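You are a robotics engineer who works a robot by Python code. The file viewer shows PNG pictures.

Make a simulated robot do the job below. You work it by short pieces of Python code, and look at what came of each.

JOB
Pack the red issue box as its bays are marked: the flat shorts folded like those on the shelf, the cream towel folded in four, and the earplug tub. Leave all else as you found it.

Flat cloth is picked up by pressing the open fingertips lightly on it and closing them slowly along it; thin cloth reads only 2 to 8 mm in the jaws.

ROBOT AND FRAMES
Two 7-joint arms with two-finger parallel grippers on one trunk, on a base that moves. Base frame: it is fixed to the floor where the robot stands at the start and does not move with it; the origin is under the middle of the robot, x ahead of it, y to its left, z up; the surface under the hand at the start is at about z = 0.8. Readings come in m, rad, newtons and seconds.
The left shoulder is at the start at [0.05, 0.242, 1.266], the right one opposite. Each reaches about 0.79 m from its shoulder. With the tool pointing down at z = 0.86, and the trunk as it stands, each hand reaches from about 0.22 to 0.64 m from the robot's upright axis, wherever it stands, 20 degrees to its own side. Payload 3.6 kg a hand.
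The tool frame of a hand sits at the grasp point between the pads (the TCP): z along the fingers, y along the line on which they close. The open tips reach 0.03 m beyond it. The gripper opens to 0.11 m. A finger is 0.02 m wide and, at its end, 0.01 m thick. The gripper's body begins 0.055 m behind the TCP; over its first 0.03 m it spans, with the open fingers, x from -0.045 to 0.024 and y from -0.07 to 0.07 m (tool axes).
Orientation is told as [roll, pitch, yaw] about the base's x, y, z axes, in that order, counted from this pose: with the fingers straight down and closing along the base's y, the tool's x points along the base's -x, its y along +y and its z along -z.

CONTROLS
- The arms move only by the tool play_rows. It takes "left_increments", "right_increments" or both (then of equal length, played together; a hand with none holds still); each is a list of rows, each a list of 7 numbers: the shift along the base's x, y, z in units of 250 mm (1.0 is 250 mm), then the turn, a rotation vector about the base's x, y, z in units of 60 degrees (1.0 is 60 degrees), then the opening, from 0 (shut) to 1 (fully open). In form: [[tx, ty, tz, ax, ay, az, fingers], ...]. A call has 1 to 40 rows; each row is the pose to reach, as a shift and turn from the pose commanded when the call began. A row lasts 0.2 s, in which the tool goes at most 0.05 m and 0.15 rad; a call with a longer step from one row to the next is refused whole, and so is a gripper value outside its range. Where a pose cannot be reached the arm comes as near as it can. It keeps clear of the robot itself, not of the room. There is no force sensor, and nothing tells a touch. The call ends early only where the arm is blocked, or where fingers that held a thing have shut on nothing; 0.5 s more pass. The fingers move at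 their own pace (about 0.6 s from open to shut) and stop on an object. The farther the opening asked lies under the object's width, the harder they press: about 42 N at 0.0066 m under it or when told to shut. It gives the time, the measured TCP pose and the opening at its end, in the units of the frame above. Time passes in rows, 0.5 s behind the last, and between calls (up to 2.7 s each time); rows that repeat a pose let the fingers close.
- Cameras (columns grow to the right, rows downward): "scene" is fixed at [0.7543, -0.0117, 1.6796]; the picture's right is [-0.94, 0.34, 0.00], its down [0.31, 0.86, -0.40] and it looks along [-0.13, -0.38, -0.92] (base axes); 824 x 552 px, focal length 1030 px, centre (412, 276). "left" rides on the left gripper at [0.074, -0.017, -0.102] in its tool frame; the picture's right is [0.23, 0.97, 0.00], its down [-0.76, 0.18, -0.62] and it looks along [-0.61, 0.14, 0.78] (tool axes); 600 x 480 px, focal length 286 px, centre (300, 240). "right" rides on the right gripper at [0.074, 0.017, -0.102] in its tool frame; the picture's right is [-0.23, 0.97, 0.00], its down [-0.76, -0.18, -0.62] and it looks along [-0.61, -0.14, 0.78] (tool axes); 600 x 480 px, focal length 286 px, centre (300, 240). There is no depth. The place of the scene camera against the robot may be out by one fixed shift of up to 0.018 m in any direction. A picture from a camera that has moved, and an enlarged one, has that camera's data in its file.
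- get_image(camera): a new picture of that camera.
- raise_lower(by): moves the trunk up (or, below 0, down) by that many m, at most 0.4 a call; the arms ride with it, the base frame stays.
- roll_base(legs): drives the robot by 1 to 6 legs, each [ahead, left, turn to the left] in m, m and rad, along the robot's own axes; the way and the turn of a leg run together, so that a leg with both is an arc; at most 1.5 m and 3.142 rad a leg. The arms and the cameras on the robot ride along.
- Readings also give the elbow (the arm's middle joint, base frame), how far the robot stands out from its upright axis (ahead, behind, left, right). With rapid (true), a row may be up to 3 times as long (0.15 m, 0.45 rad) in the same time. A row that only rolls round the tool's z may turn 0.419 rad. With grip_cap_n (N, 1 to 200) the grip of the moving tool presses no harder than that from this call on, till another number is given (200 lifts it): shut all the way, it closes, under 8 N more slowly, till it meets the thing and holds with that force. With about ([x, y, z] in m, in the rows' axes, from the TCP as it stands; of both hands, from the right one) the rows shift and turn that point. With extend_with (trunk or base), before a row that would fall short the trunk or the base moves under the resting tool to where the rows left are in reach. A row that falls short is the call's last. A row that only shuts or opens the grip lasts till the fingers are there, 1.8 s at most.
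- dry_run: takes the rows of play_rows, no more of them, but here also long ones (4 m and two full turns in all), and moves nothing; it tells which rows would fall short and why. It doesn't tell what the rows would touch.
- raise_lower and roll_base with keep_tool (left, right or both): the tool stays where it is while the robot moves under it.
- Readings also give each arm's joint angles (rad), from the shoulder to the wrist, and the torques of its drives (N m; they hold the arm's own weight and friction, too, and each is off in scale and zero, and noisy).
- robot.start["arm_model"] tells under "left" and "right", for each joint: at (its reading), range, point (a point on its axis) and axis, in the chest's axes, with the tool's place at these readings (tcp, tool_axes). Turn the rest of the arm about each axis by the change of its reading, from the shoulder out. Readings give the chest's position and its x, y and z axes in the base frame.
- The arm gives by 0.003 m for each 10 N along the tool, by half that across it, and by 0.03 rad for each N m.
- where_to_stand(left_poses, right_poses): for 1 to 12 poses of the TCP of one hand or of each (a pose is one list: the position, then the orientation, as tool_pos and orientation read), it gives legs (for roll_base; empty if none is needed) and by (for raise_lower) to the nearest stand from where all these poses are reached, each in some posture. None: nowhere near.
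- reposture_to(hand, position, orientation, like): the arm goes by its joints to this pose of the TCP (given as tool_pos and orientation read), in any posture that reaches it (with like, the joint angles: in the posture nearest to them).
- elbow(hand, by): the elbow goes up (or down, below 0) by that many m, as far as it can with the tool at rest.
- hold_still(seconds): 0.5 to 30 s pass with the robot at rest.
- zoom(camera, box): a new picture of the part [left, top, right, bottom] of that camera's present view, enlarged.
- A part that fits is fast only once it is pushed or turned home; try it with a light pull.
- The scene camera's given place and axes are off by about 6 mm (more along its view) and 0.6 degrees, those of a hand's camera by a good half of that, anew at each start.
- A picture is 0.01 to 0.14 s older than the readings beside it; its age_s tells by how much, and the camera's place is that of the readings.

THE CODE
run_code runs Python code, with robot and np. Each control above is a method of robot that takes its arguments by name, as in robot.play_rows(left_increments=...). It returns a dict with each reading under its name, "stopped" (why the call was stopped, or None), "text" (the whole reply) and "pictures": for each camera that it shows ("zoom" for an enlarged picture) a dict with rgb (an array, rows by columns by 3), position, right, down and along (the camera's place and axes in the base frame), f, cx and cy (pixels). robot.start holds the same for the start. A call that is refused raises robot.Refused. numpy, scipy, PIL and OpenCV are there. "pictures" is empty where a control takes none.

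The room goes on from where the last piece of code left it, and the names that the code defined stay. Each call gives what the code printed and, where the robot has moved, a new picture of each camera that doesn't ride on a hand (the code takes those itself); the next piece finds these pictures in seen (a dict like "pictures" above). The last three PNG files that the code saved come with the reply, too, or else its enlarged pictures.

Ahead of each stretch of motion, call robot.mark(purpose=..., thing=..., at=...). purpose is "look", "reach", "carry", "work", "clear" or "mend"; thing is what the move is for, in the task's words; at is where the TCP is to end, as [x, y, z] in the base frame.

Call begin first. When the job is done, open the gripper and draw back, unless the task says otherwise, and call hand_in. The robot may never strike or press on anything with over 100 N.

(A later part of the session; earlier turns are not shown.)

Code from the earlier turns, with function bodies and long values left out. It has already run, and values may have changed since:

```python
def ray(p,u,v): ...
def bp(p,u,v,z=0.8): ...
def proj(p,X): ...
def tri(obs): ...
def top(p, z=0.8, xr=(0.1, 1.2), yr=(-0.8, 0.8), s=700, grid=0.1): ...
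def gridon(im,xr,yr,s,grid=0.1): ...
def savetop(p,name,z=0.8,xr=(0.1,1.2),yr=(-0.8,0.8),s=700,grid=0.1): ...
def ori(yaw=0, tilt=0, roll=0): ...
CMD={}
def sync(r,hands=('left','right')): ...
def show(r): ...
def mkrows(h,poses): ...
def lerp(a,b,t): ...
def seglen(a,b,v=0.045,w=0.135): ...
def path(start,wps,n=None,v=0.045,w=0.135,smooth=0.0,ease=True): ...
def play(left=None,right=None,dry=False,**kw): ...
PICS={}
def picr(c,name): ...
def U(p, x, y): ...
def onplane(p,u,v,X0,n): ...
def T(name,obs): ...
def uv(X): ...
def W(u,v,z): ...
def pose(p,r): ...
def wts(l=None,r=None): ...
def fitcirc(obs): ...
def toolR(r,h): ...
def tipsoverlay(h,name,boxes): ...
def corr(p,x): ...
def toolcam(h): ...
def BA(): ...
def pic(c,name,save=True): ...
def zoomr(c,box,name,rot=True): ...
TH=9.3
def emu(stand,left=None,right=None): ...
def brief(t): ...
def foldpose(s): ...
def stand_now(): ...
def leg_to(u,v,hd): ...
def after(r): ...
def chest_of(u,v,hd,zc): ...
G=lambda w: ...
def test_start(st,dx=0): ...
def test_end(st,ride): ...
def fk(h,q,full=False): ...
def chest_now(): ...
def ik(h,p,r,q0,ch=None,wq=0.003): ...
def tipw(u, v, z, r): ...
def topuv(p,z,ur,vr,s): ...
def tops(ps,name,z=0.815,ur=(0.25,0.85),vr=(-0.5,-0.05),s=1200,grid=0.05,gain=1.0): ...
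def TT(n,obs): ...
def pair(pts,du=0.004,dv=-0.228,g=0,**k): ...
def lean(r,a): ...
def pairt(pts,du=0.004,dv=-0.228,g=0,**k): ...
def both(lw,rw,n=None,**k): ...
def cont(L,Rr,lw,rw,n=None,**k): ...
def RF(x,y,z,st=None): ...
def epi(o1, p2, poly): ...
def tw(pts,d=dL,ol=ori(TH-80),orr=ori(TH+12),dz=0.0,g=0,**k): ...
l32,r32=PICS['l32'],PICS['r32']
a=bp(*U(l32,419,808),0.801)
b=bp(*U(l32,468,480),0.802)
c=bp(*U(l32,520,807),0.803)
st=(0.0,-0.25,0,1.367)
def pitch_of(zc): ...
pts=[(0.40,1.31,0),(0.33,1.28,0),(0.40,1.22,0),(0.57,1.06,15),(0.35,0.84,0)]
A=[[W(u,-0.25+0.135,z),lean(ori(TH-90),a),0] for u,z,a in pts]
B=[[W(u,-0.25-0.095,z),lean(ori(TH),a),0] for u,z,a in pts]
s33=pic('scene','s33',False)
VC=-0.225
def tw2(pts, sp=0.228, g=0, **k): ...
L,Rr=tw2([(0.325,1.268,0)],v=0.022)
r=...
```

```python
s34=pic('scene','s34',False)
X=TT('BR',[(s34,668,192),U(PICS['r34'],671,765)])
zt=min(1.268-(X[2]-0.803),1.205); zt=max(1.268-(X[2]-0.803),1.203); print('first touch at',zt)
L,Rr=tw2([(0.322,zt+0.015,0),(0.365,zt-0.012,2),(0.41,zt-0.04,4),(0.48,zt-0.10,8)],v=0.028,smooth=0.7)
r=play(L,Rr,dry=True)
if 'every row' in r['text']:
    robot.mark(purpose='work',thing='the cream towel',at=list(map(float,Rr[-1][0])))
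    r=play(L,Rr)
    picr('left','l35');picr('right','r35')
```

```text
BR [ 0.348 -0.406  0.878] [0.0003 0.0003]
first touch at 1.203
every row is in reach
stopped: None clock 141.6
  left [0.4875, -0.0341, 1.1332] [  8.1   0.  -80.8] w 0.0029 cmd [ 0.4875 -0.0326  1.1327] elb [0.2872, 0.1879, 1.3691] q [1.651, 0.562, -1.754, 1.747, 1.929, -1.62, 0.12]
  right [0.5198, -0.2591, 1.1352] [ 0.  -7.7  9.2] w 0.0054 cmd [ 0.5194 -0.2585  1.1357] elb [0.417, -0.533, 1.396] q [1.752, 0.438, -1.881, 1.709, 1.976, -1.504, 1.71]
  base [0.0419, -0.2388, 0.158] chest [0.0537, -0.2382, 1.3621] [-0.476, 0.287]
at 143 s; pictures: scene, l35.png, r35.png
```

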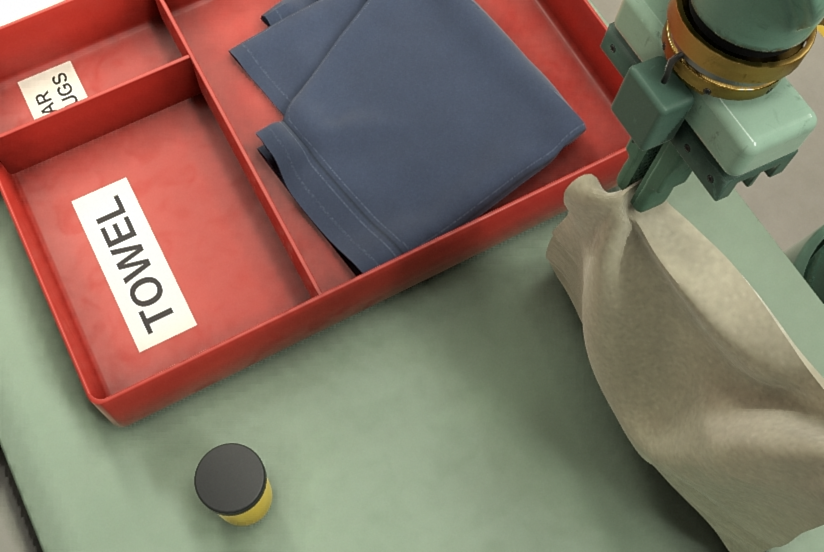

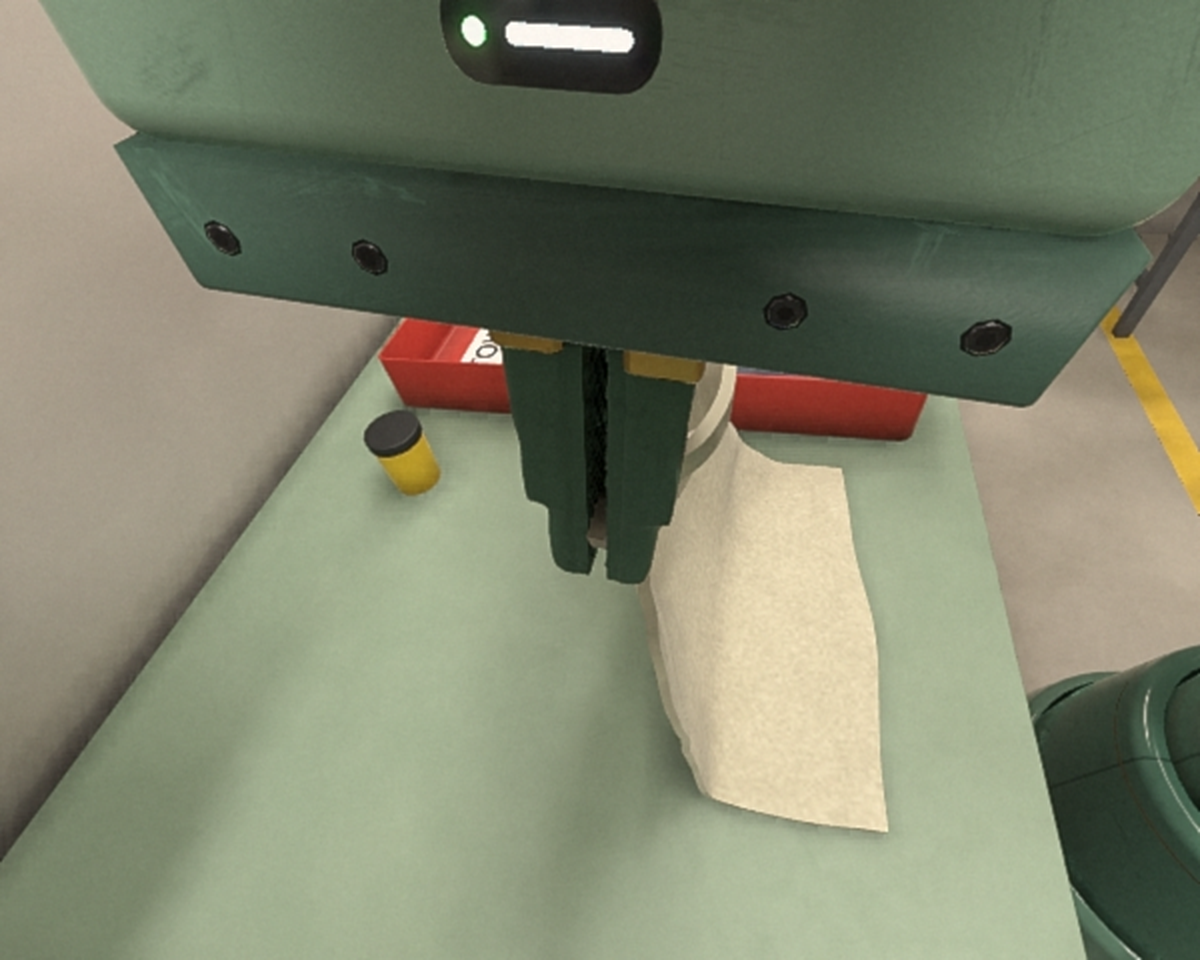

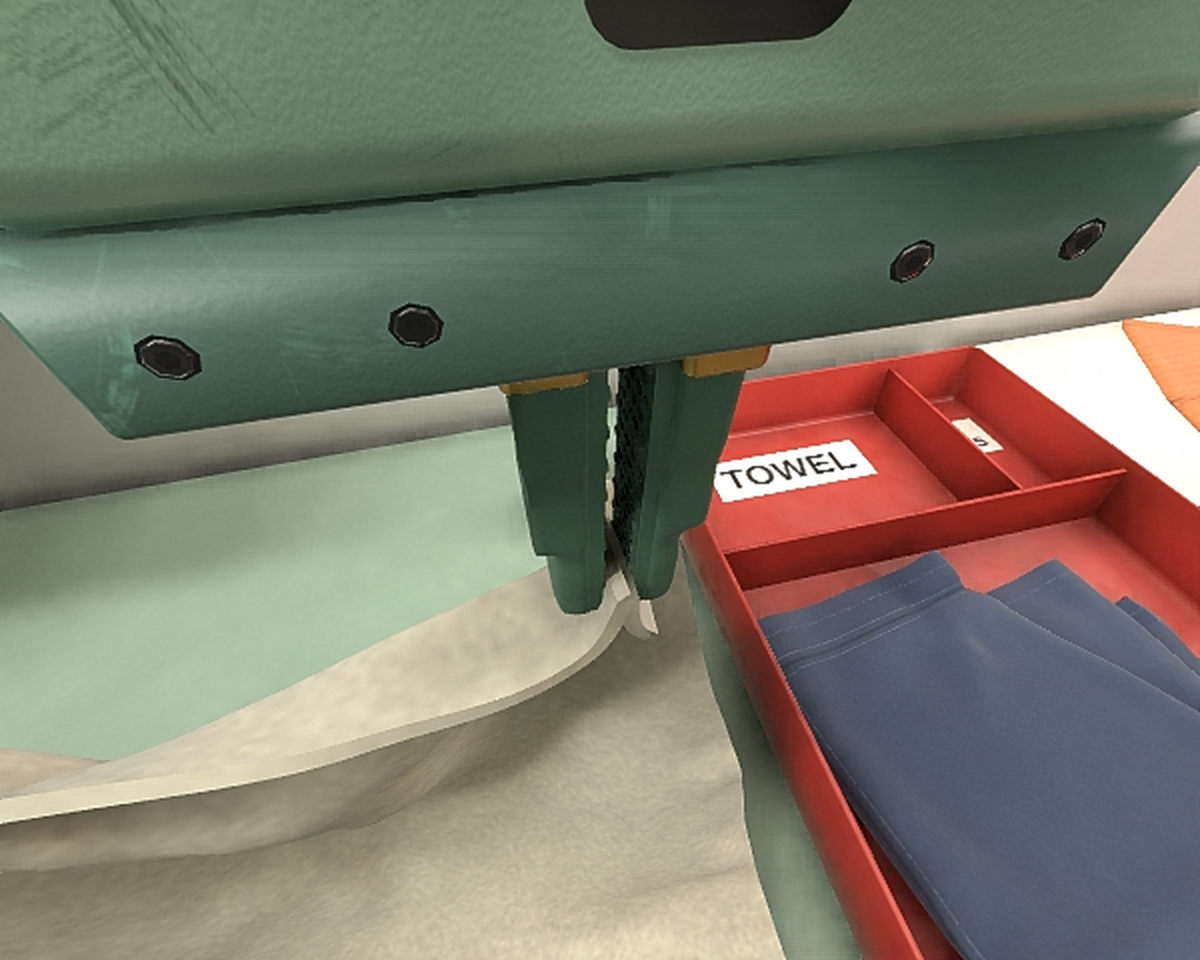

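```python
l35=PICS['l35']
print([uv(bp(*U(l35,*q),0.802)) for q in [(888,831),(877,650),(842,468),(712,797),(778,462)]])
L,Rr=tw2([(0.535,1.045,14),(0.585,0.99,18)],v=0.026,smooth=0.7)
r=play(L,Rr,dry=True)
if 'every row' in r['text']:
    robot.mark(purpose='work',thing='the cream towel',at=list(map(float,Rr[-1][0])))
    r=play(L,Rr)
    picr('left','l36');picr('right','r36')
```

```text
[array([ 0.345, -0.122,  0.802]), array([ 0.344, -0.24 ,  0.802]), array([ 0.364, -0.417,  0.802]), array([ 0.452, -0.119,  0.802]), array([ 0.421, -0.419,  0.802])]
every row is in reach
stopped: None clock 144.9
  left [0.5859, -0.018, 1.0182] [ 17.9   0.2 -80.8] w 0.0029 cmd [ 0.5861 -0.0165  1.0185] elb [0.307, 0.1379, 1.286] q [1.368, 0.38, -1.719, 1.253, 1.511, -1.297, -0.194]
  right [0.6179, -0.2424, 1.0213] [  0.  -17.9   9.4] w 0.0054 cmd [ 0.618  -0.2423  1.0215] elb [0.4199, -0.4829, 1.3072] q [1.457, 0.278, -1.871, 1.225, 1.583, -1.225, 1.44]
  base [0.0419, -0.2388, 0.158] chest [0.0539, -0.2383, 1.3621] [-0.476, 0.287]
at 145 s; pictures: scene, l36.png, r36.png
```

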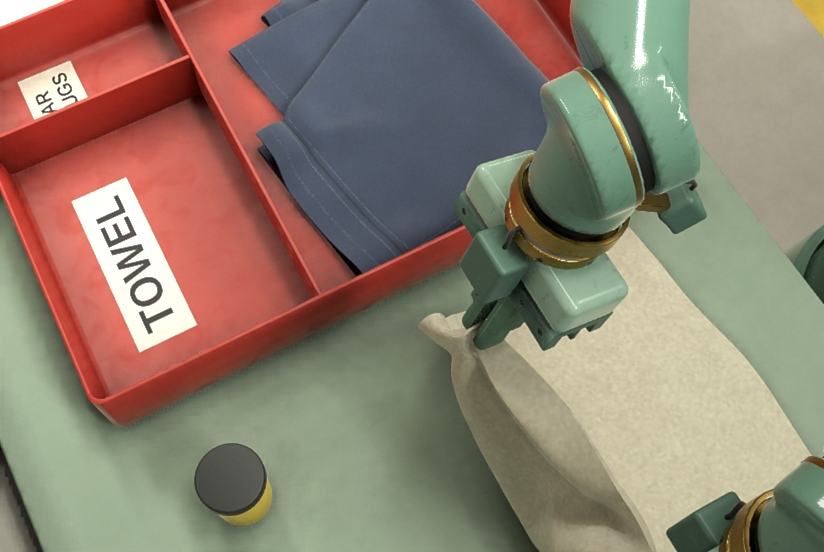

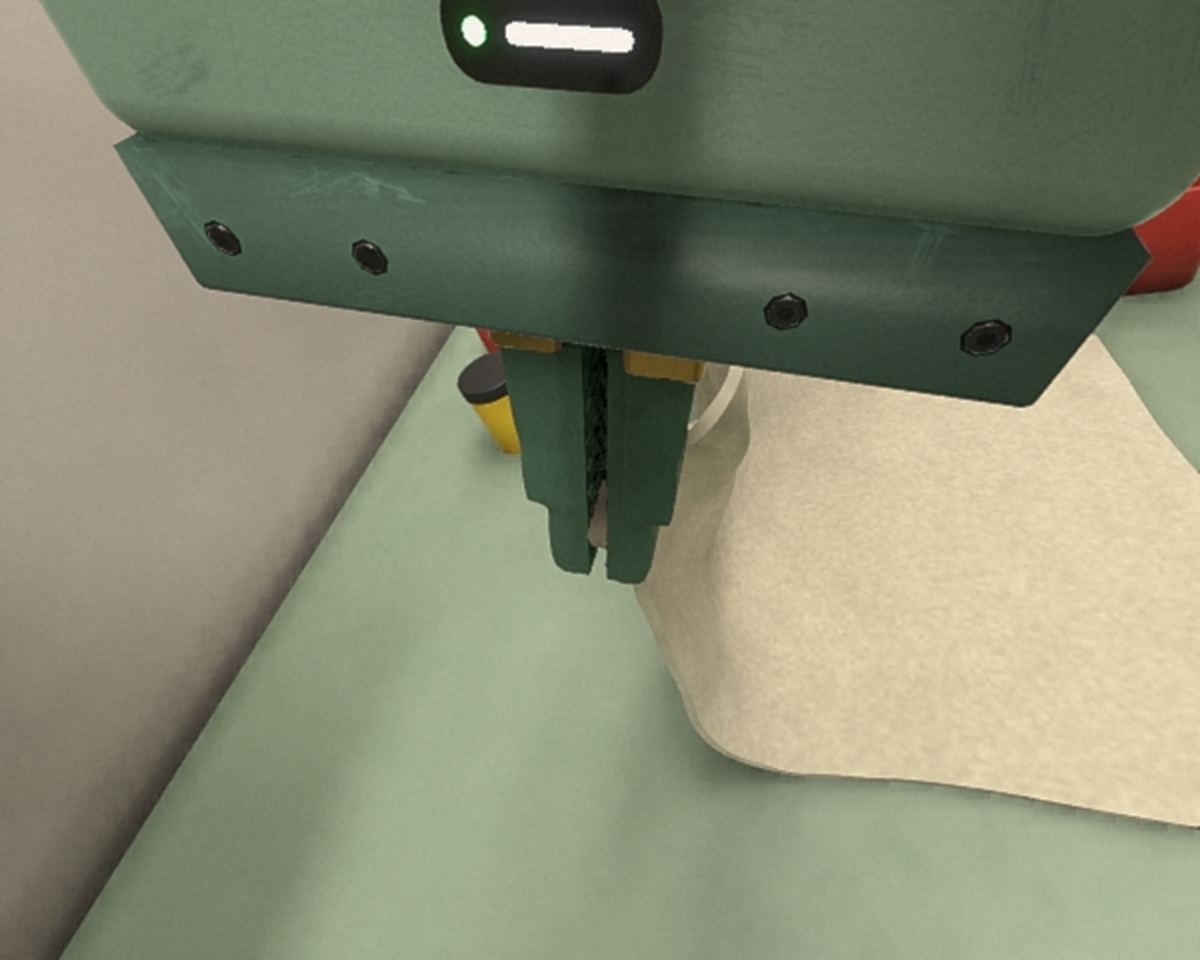

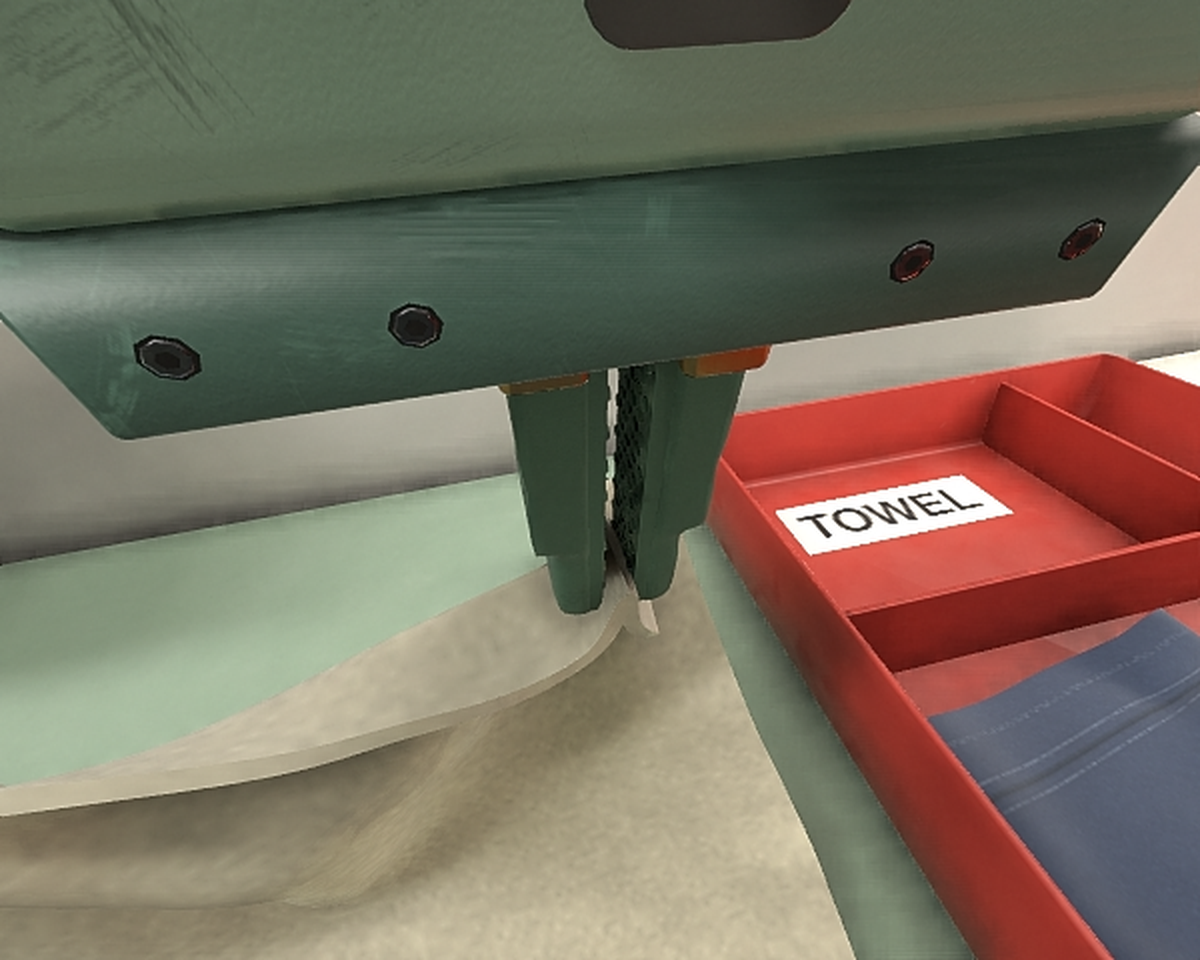

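```python
s36=pic('scene','s36',False);l36=PICS['l36']
print([uv(bp(s36,*q,0.802)) for q in [(640,233),(700,305),(740,350),(808,452)]])
print([uv(bp(*U(l36,*q),0.802)) for q in [(1199,826),(1000,795),(800,773),(1097,338),(1199,470)]])
zoomr('left',[520,440,720,600],'z1');zoomr('right',[520,500,720,660],'z2')
```

```text
[array([ 0.357, -0.408,  0.802]), array([ 0.349, -0.322,  0.802]), array([ 0.342, -0.269,  0.802]), array([ 0.346, -0.166,  0.802])]
[array([ 0.404, -0.116,  0.802]), array([ 0.467, -0.116,  0.802]), array([ 0.547, -0.112,  0.802]), array([ 0.365, -0.41 ,  0.802]), array([ 0.349, -0.293,  0.802])]
at 145 s; pictures: z1.png, z2.png
```

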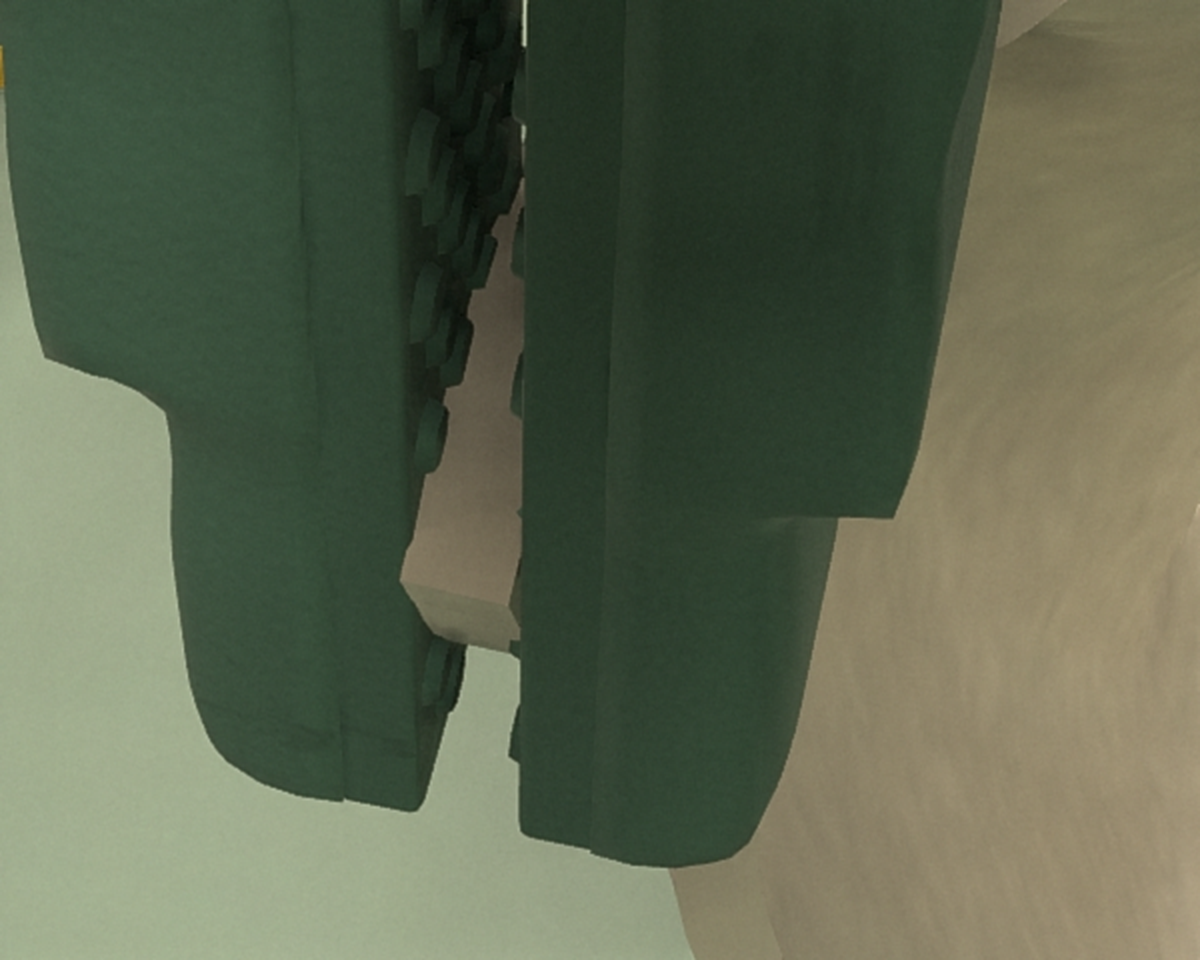

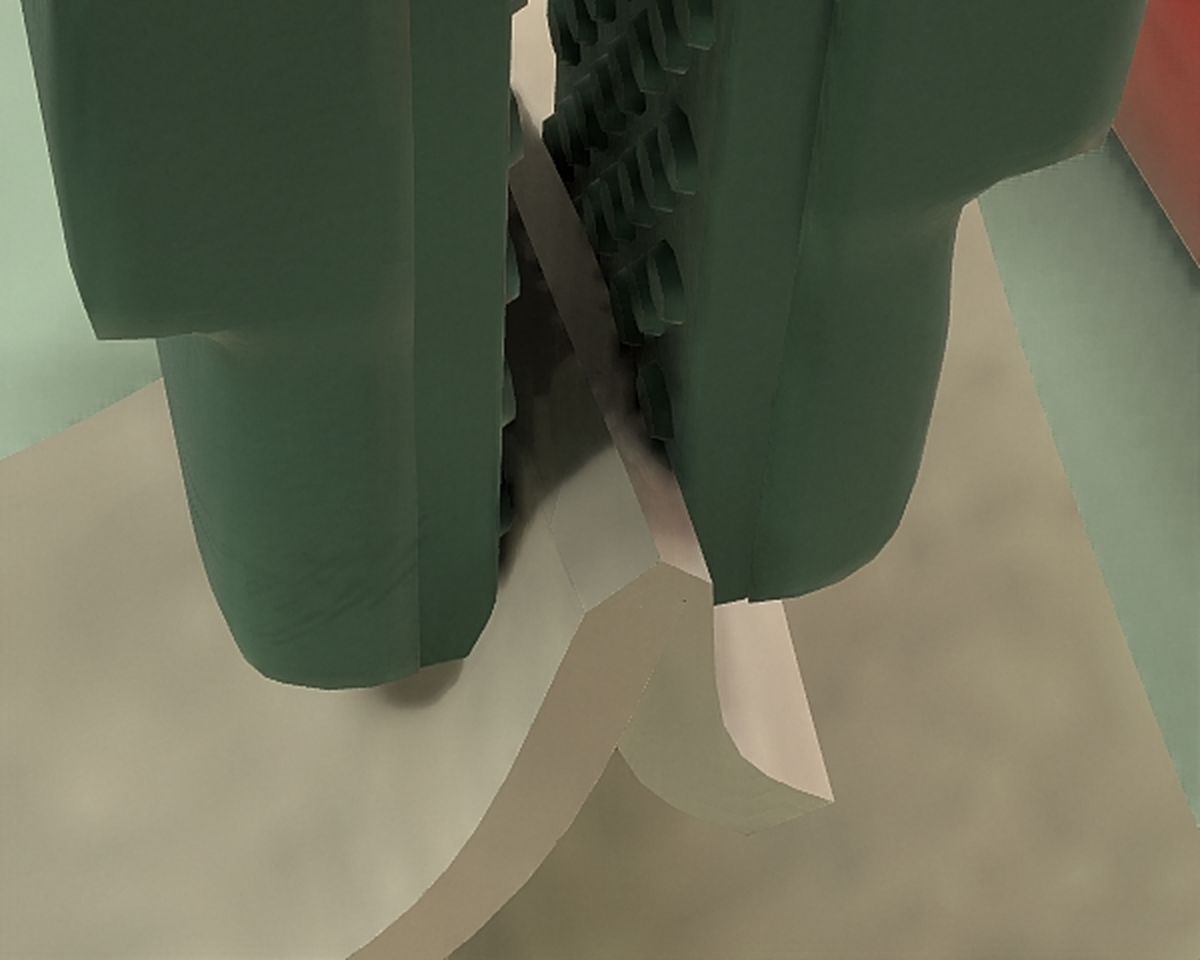

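```python
def tw3(pts,g=0,**k):
    l=[];rr=[]
    for u,z,al,ar,vl in pts:
        ol=lean(ori(TH-90),al);orr=lean(ori(TH),ar)
        l.append([tipw(u,vl,z,ol),ol,g]);rr.append([tipw(u+(0.011 if u<0.45 else 0.003),vl-0.232,z+0.002,orr),orr,g])
    return both(l,rr,**k)
L,Rr=tw3([(0.525,0.992,18,14,-0.119),(0.435,0.908,22,8,-0.125),(0.378,0.842,25,4,-0.127)],v=0.024,smooth=1)
r=play(L,Rr,dry=True)
if 'every row' in r['text']:
    robot.mark(purpose='work',thing='the cream towel',at=list(map(float,Rr[-1][0])))
    r=play(L,Rr)
    picr('left','l37');picr('right','r37')
```

```text
every row is in reach
stopped: None clock 148.6
  left [0.3812, -0.0678, 0.8699] [ 24.7  -0.1 -80.5] w 0.0029 cmd [ 0.381  -0.0663  0.8692] elb [0.2409, 0.163, 1.187] q [0.995, 0.494, -1.944, 1.775, 0.744, -1.374, 0.593]
  right [0.4399, -0.2924, 0.874] [ 0.2 -4.2  9.5] w 0.0054 cmd [ 0.4398 -0.2918  0.8739] elb [0.392, -0.5281, 1.232] q [1.203, 0.403, -2.028, 1.559, 1.354, -1.143, 1.733]
  base [0.0419, -0.2388, 0.158] chest [0.0537, -0.2383, 1.3617] [-0.476, 0.287]
at 149 s; pictures: scene, l37.png, r37.png
```

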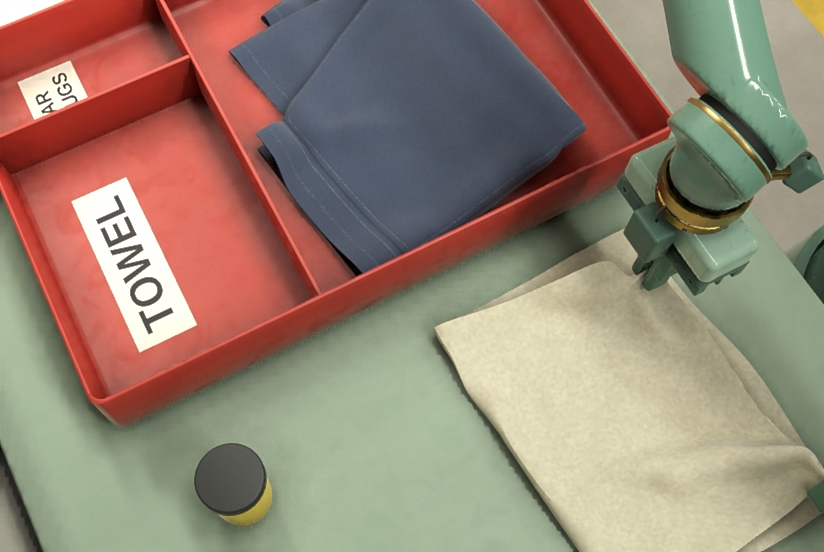

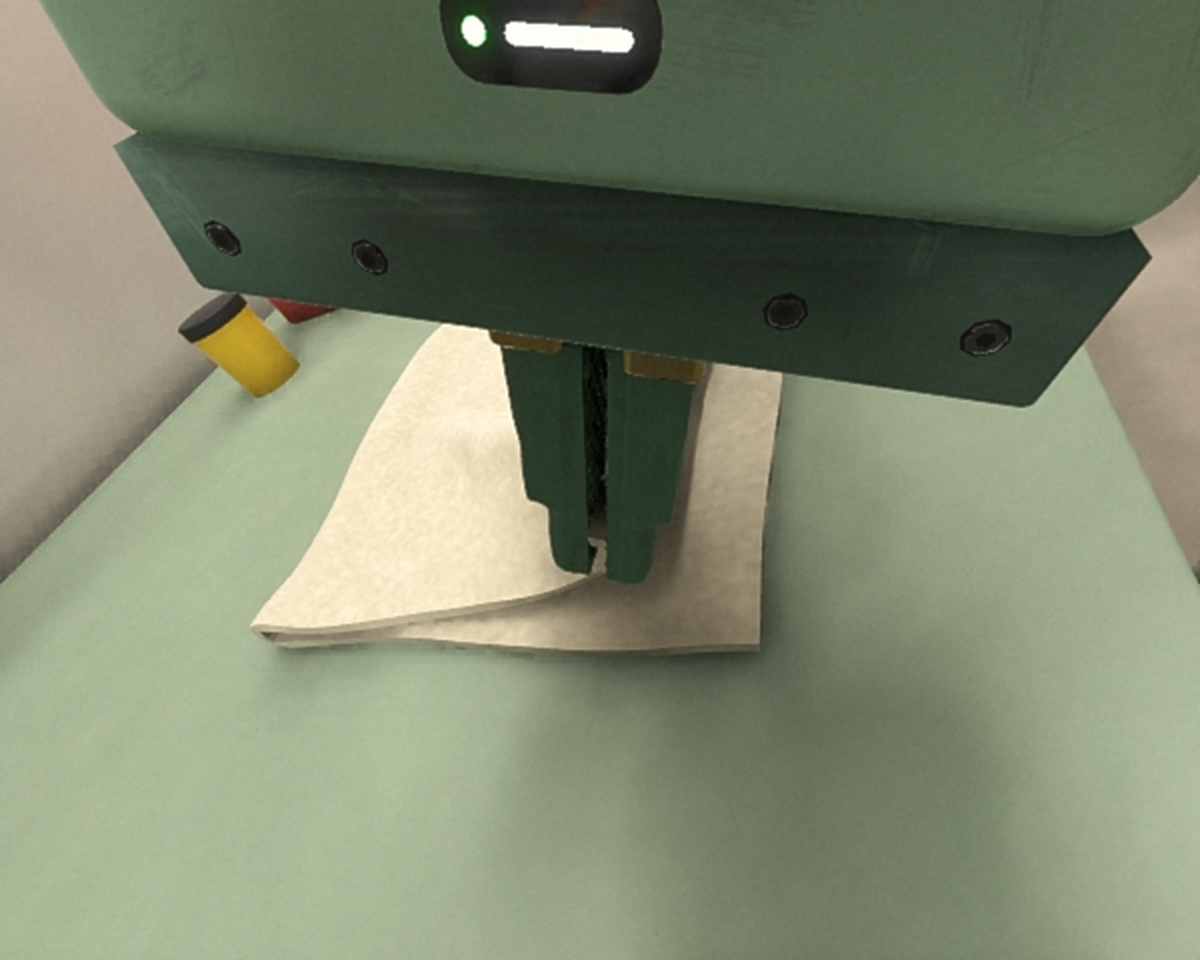

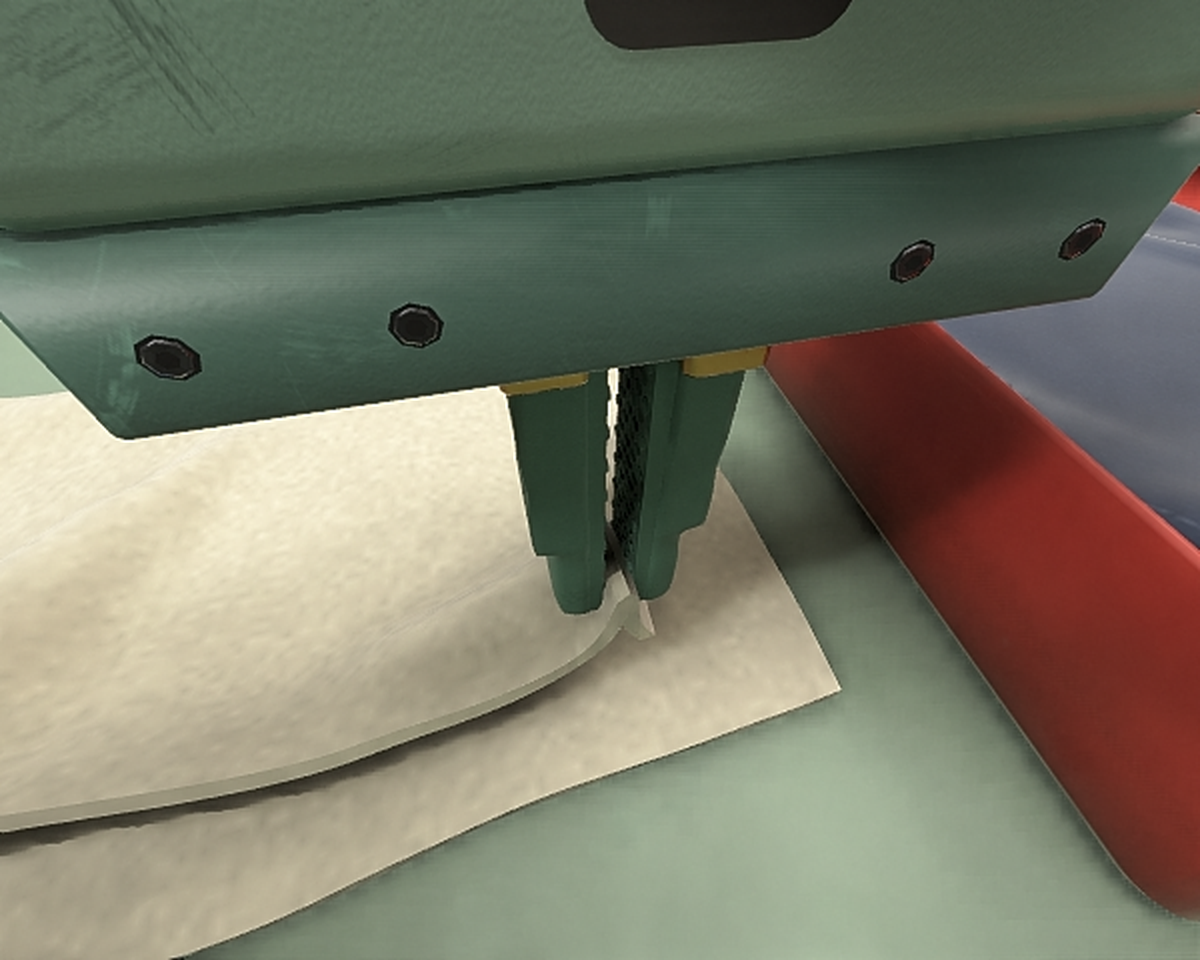

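```python
s37=pic('scene','s37',False);l37,r37=PICS['l37'],PICS['r37']
print('L corner',uv(bp(*U(l37,760,648),0.802)),'fold L',uv(bp(*U(l37,252,630),0.81)))
print('R corner',uv(bp(*U(r37,841,689),0.802)),'mid',uv(bp(*U(r37,300,908),0.802)),'fold R',uv(bp(s37,434,329,0.81)))
tops([s37,r37],'t.png',z=0.806,ur=(0.28,0.66),vr=(-0.47,-0.07),s=1600)
```

```text
L corner [ 0.347 -0.12   0.802] fold L [ 0.568 -0.116  0.81 ]
R corner [ 0.362 -0.421  0.802] mid [ 0.345 -0.276  0.802] fold R [ 0.573 -0.413  0.81 ]
at 149 s; pictures: t.png
```

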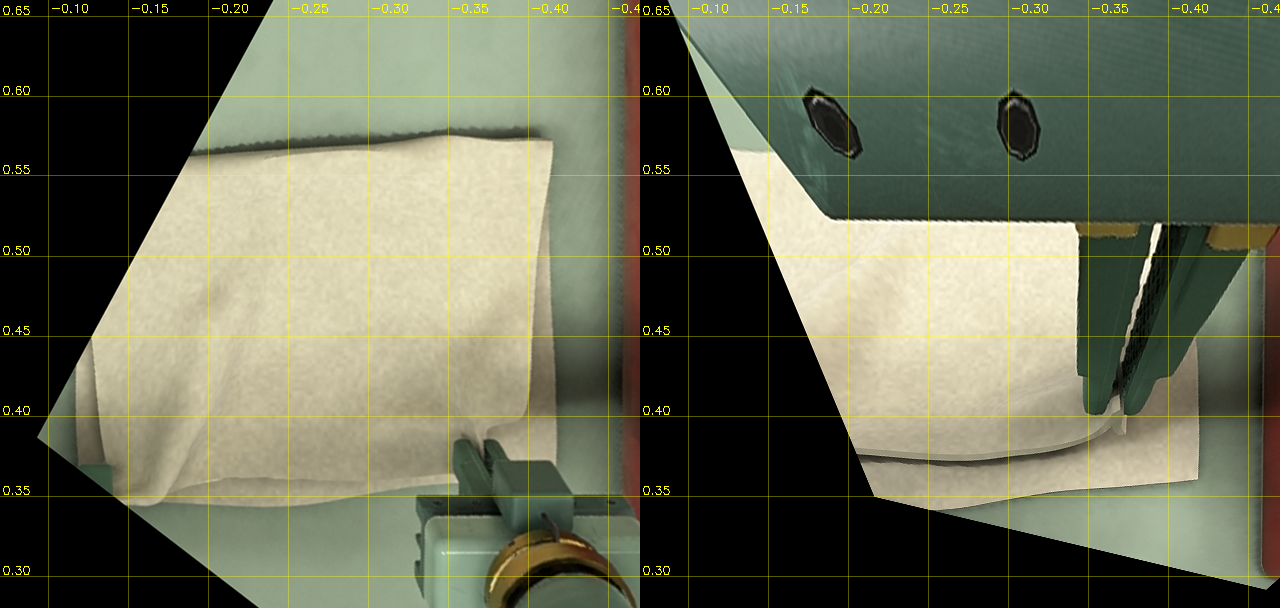

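```python
ol=lean(ori(TH-90),33);orr=lean(ori(TH),0)
L,Rr=both([[tipw(0.356,-0.125,0.817,ol),ol,0]],[[tipw(0.370,-0.361,0.815,orr),orr,0]],n=4)
L,Rr=cont(L,Rr,[[tipw(0.352,-0.125,0.822,ol),ol,G(0.028)]],[[tipw(0.370,-0.379,0.8135,orr),orr,G(0.044)]],n=5,ease=False)
robot.mark(purpose='work',thing='the cream towel',at=list(map(float,Rr[-1][0])))
r=play(L,Rr)
o2=lean(ori(TH-90),25)
L,Rr=both([[tipw(0.335,-0.122,0.855,o2),o2,G(0.035)],[W(0.36,-0.13,0.97),ori(TH-55,0),G(0.05)]],[[W(0.37,-0.381,0.885),ori(TH),G(0.046)],[W(0.44,-0.40,0.98),ori(TH+55),G(0.05)]],v=0.04,smooth=0.7)
r=play(L,Rr,dry=True)
if 'every row' in r['text']:
    robot.mark(purpose='clear',thing='the cream towel',at=list(map(float,Rr[-1][0])))
    r=play(L,Rr)
    picr('left','l38');picr('right','r38')
```

```text
stopped: None clock 150.8
  left [0.3521, -0.0711, 0.8477] [ 33.    0.1 -80.5] w 0.028 cmd [ 0.3514 -0.0691  0.8472] elb [0.2182, 0.1561, 1.158] q [0.871, 0.483, -1.99, 1.777, 0.48, -1.471, 0.778]
  right [0.4264, -0.3144, 0.8433] [0.1 0.2 9.4] w 0.0445 cmd [ 0.4264 -0.3142  0.8435] elb [0.382, -0.535, 1.216] q [1.138, 0.422, -2.032, 1.487, 1.398, -1.091, 1.616]
  base [0.0419, -0.2388, 0.158] chest [0.0535, -0.2383, 1.3618] [-0.476, 0.287]
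every row is in reach
stopped: None clock 153.5
  left [0.3761, -0.0716, 0.971] [  0.1   0.  -45.6] w 0.049 cmd [ 0.3763 -0.0701  0.97  ] elb [0.257, 0.182, 1.2331] q [1.143, 0.56, -1.679, 1.874, 1.567, -1.632, 0.92]
  right [0.4987, -0.3243, 0.9801] [-0.1 -0.2 64.5] w 0.0506 cmd [ 0.4989 -0.3236  0.98  ] elb [0.405, -0.565, 1.3029] q [1.436, 0.539, -1.957, 1.621, 1.745, -1.307, 0.557]
  base [0.0419, -0.2388, 0.158] chest [0.0534, -0.2383, 1.3622] [-0.476, 0.287]
at 153 s; pictures: scene, l38.png, r38.png
```

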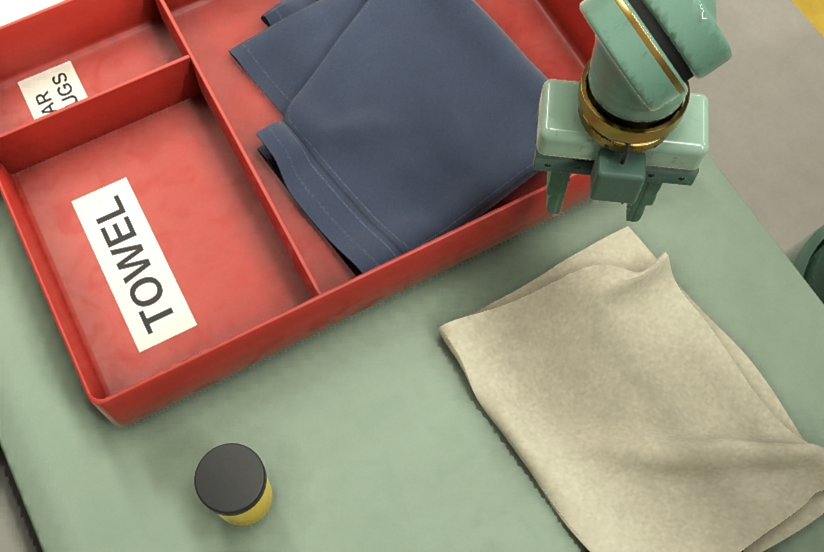

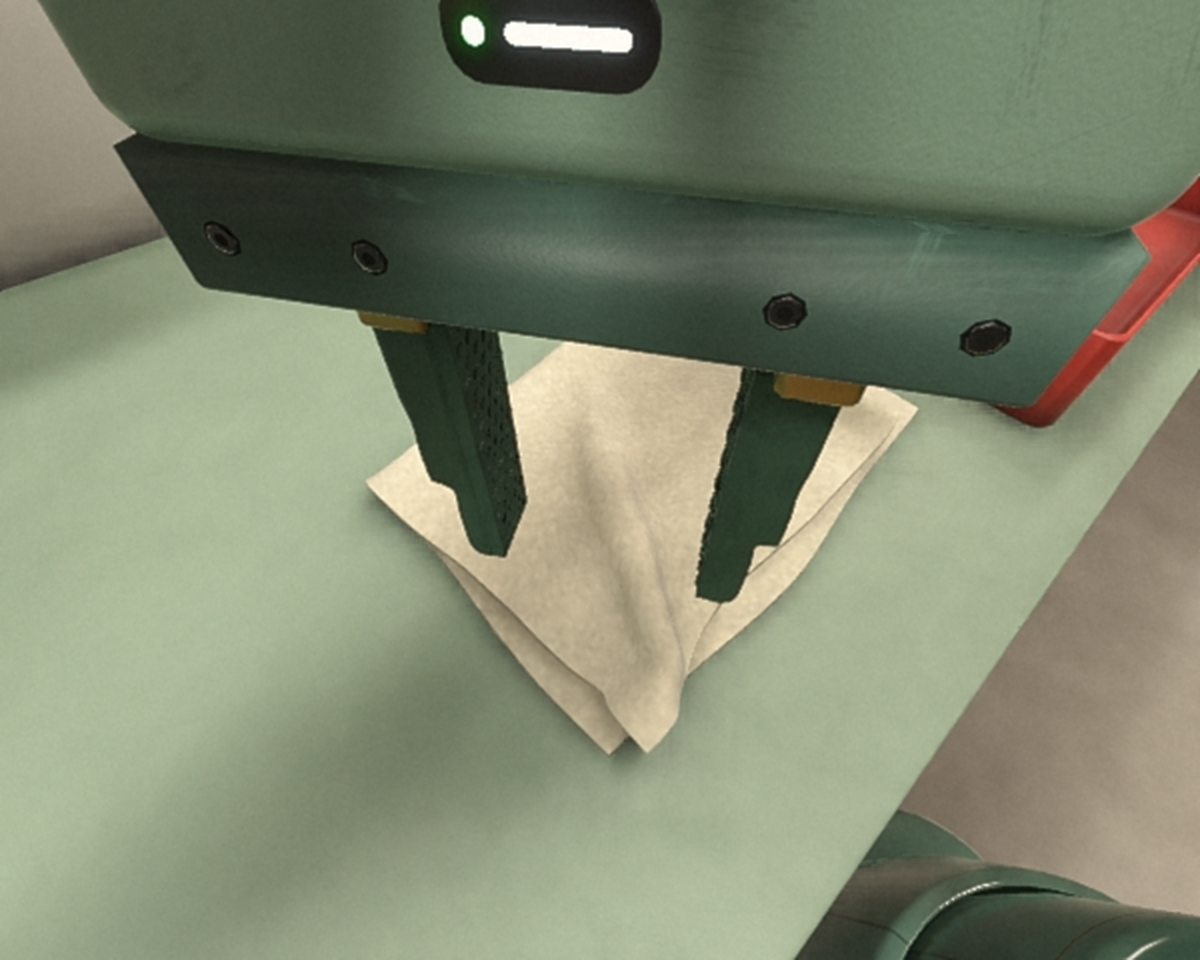

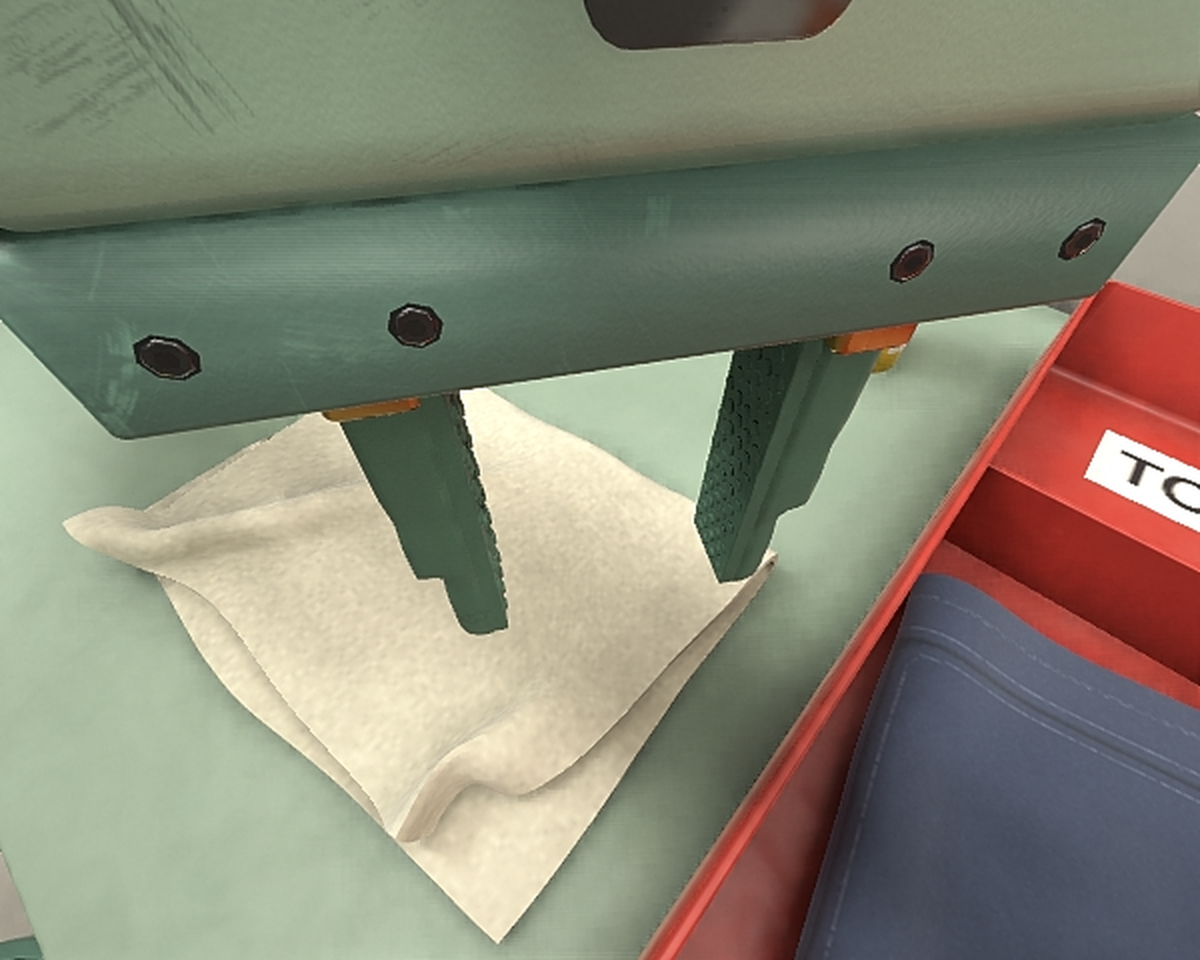

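```python
s38=pic('scene','s38',False);l38,r38=PICS['l38'],PICS['r38']
tops([s38,l38,r38],'t.png',z=0.806,ur=(0.28,0.62),vr=(-0.46,-0.08),s=1400)
zoomr('right',[330,690,630,930],'z1');zoomr('scene',[570,210,720,330],'z2',rot=False)
```

```text
at 153 s; pictures: t.png, z1.png, z2.png
```

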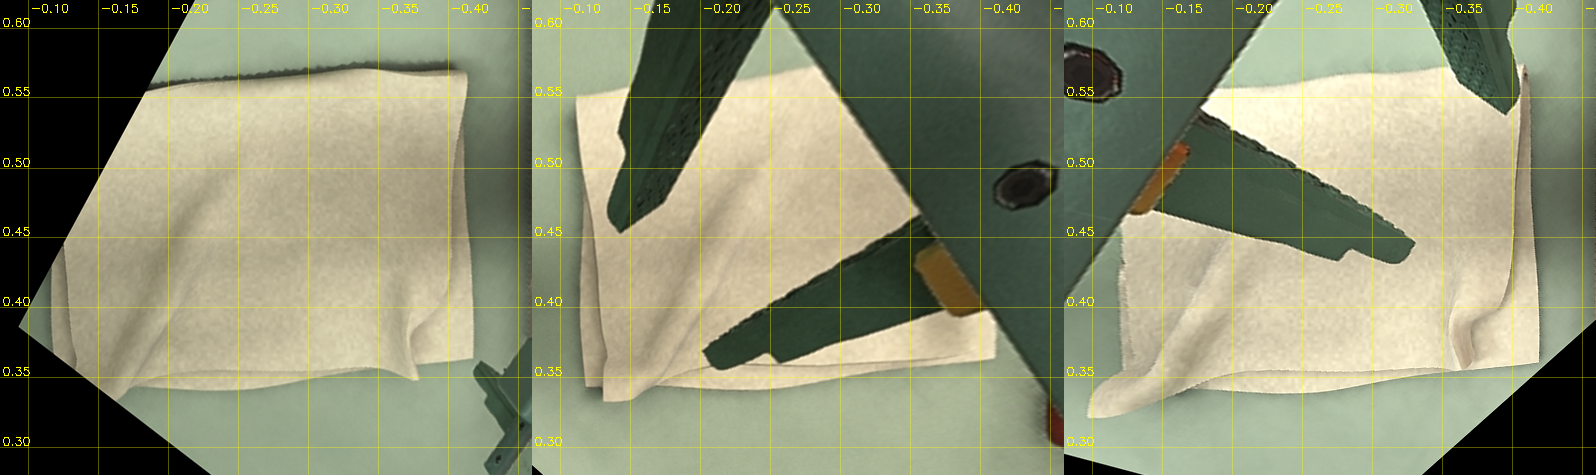

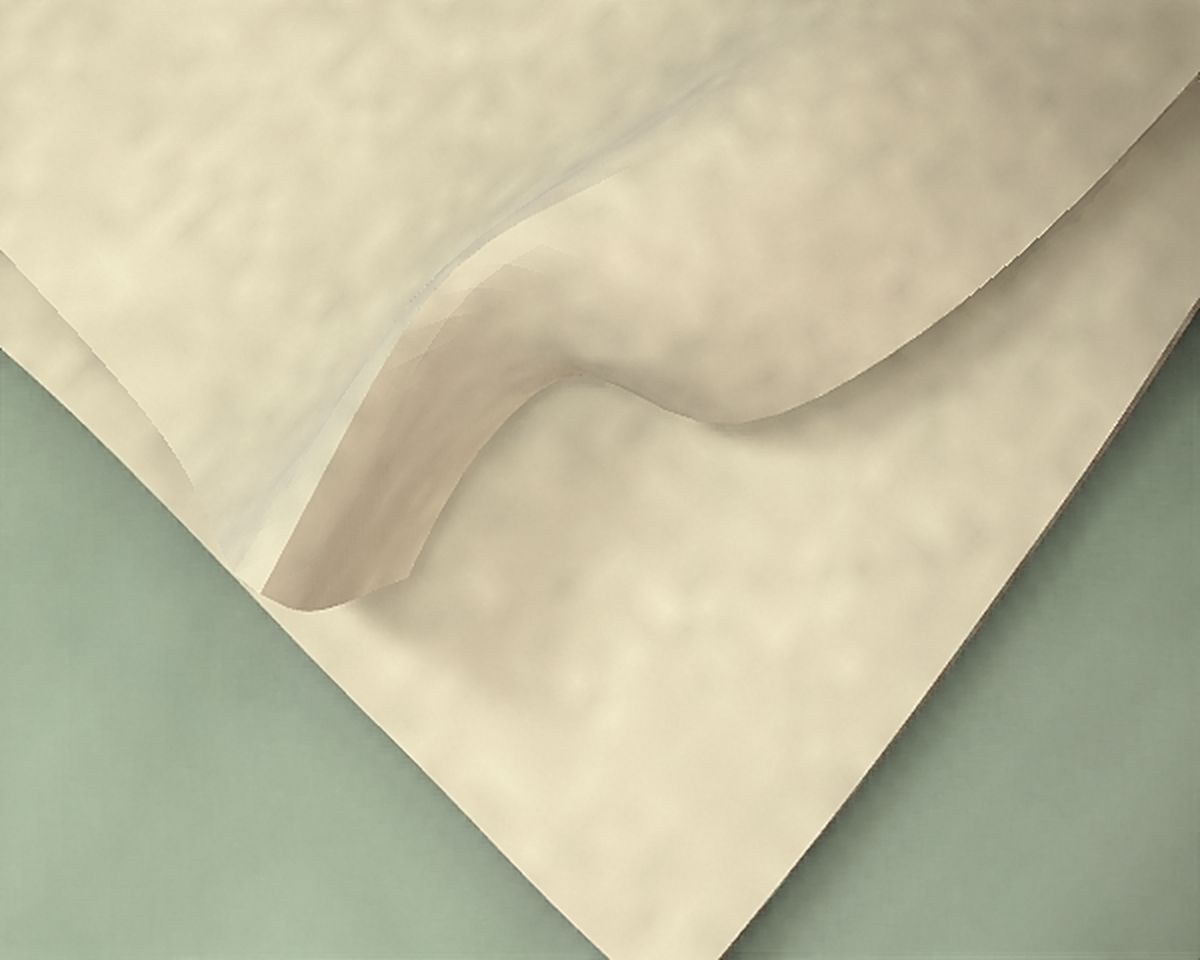

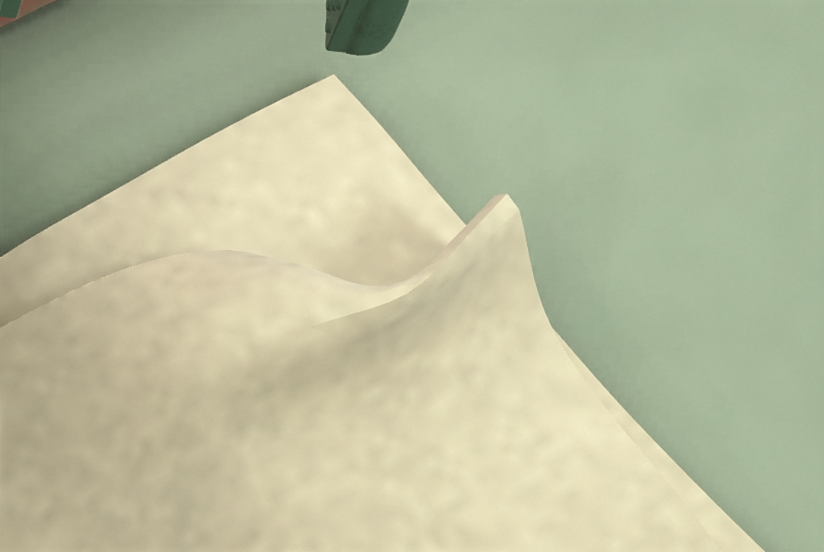

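```python
def pitch_of(zc): return max(0.03,0.085+0.89*(1.2675-zc))
def baypts(pts,vc=-0.605,sp=0.186,g=0):
    l=[];rr=[]
    for u,z,a in pts:
        ol=lean(ori(TH-90),a);orr=lean(ori(TH+90),a)
        l.append([tipw(u,vc+sp/2,z,ol),ol,g]);rr.append([tipw(u,vc-sp/2,z,orr),orr,g])
    return l,rr
for zc in (1.14,1.19):
  for st in [(0.05,-0.22,-20,zc),(0.05,-0.24,-12,zc),(0.06,-0.2,-25,zc)]:
    A=[[W(0.54,-0.2,0.95),ori(TH-130),0],[W(0.547,-0.262,0.9),ori(TH-177),0],[W(0.547,-0.262,0.83),ori(TH-177),0],[W(0.547,-0.262,1.05),ori(TH-177),0],[W(0.5,-0.15,1.06),ori(TH-100),0]]
    B=[[W(0.37,-0.35,0.95),ori(TH+20),0],[W(0.365,-0.268,0.9),ori(TH+3),0],[W(0.365,-0.268,0.83),ori(TH+3),0],[W(0.365,-0.268,1.05),ori(TH+3),0],[W(0.47,-0.335,1.06),ori(TH+80),0]]
    print(st,brief(emu(st,A,B)))
  for st in [(0.09,-0.50,-12,zc),(0.09,-0.52,-6,zc),(0.09,-0.48,-20,zc)]:
    print(st,brief(emu(st,*baypts([(0.6,1.03,0),(0.88,1.02,40),(0.88,0.98,40),(0.765,0.93,33),(0.70,0.825,28)]))))
```

```text
(0.05, -0.22, -20, 1.14) OK
(0.05, -0.24, -12, 1.14) OK
(0.06, -0.2, -25, 1.14) right: row 2, 4, 5 (row 2: would meet the robot's body; short by 0.005 m and 0.017 rad; another posture of reaches the last pose
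(0.09, -0.5, -12, 1.14) right: row 2, 3 (row 2: is stretched; short by 0.025 m and 0.07 rad; another posture of reaches the last pose
(0.09, -0.52, -6, 1.14) OK
(0.09, -0.48, -20, 1.14) right: row 2, 3, 4 (row 2: is stretched; short by 0.091 m and 0.244 rad; another posture of reaches the last pose
(0.05, -0.22, -20, 1.19) OK
(0.05, -0.24, -12, 1.19) OK
(0.06, -0.2, -25, 1.19) OK
(0.09, -0.5, -12, 1.19) right: row 2, 3 (row 2: is stretched; short by 0.045 m and 0.122 rad; another posture of reaches the last pose
(0.09, -0.52, -6, 1.19) right: row 2, 3 (row 2: is stretched; short by 0.003 m and 0.0 rad; another posture of reaches the last pose
(0.09, -0.48, -20, 1.19) right: row 2, 3, 4 (row 2: is stretched; short by 0.108 m and 0.297 rad; another posture of reaches the last pose
at 153 s; pictures: scene
```

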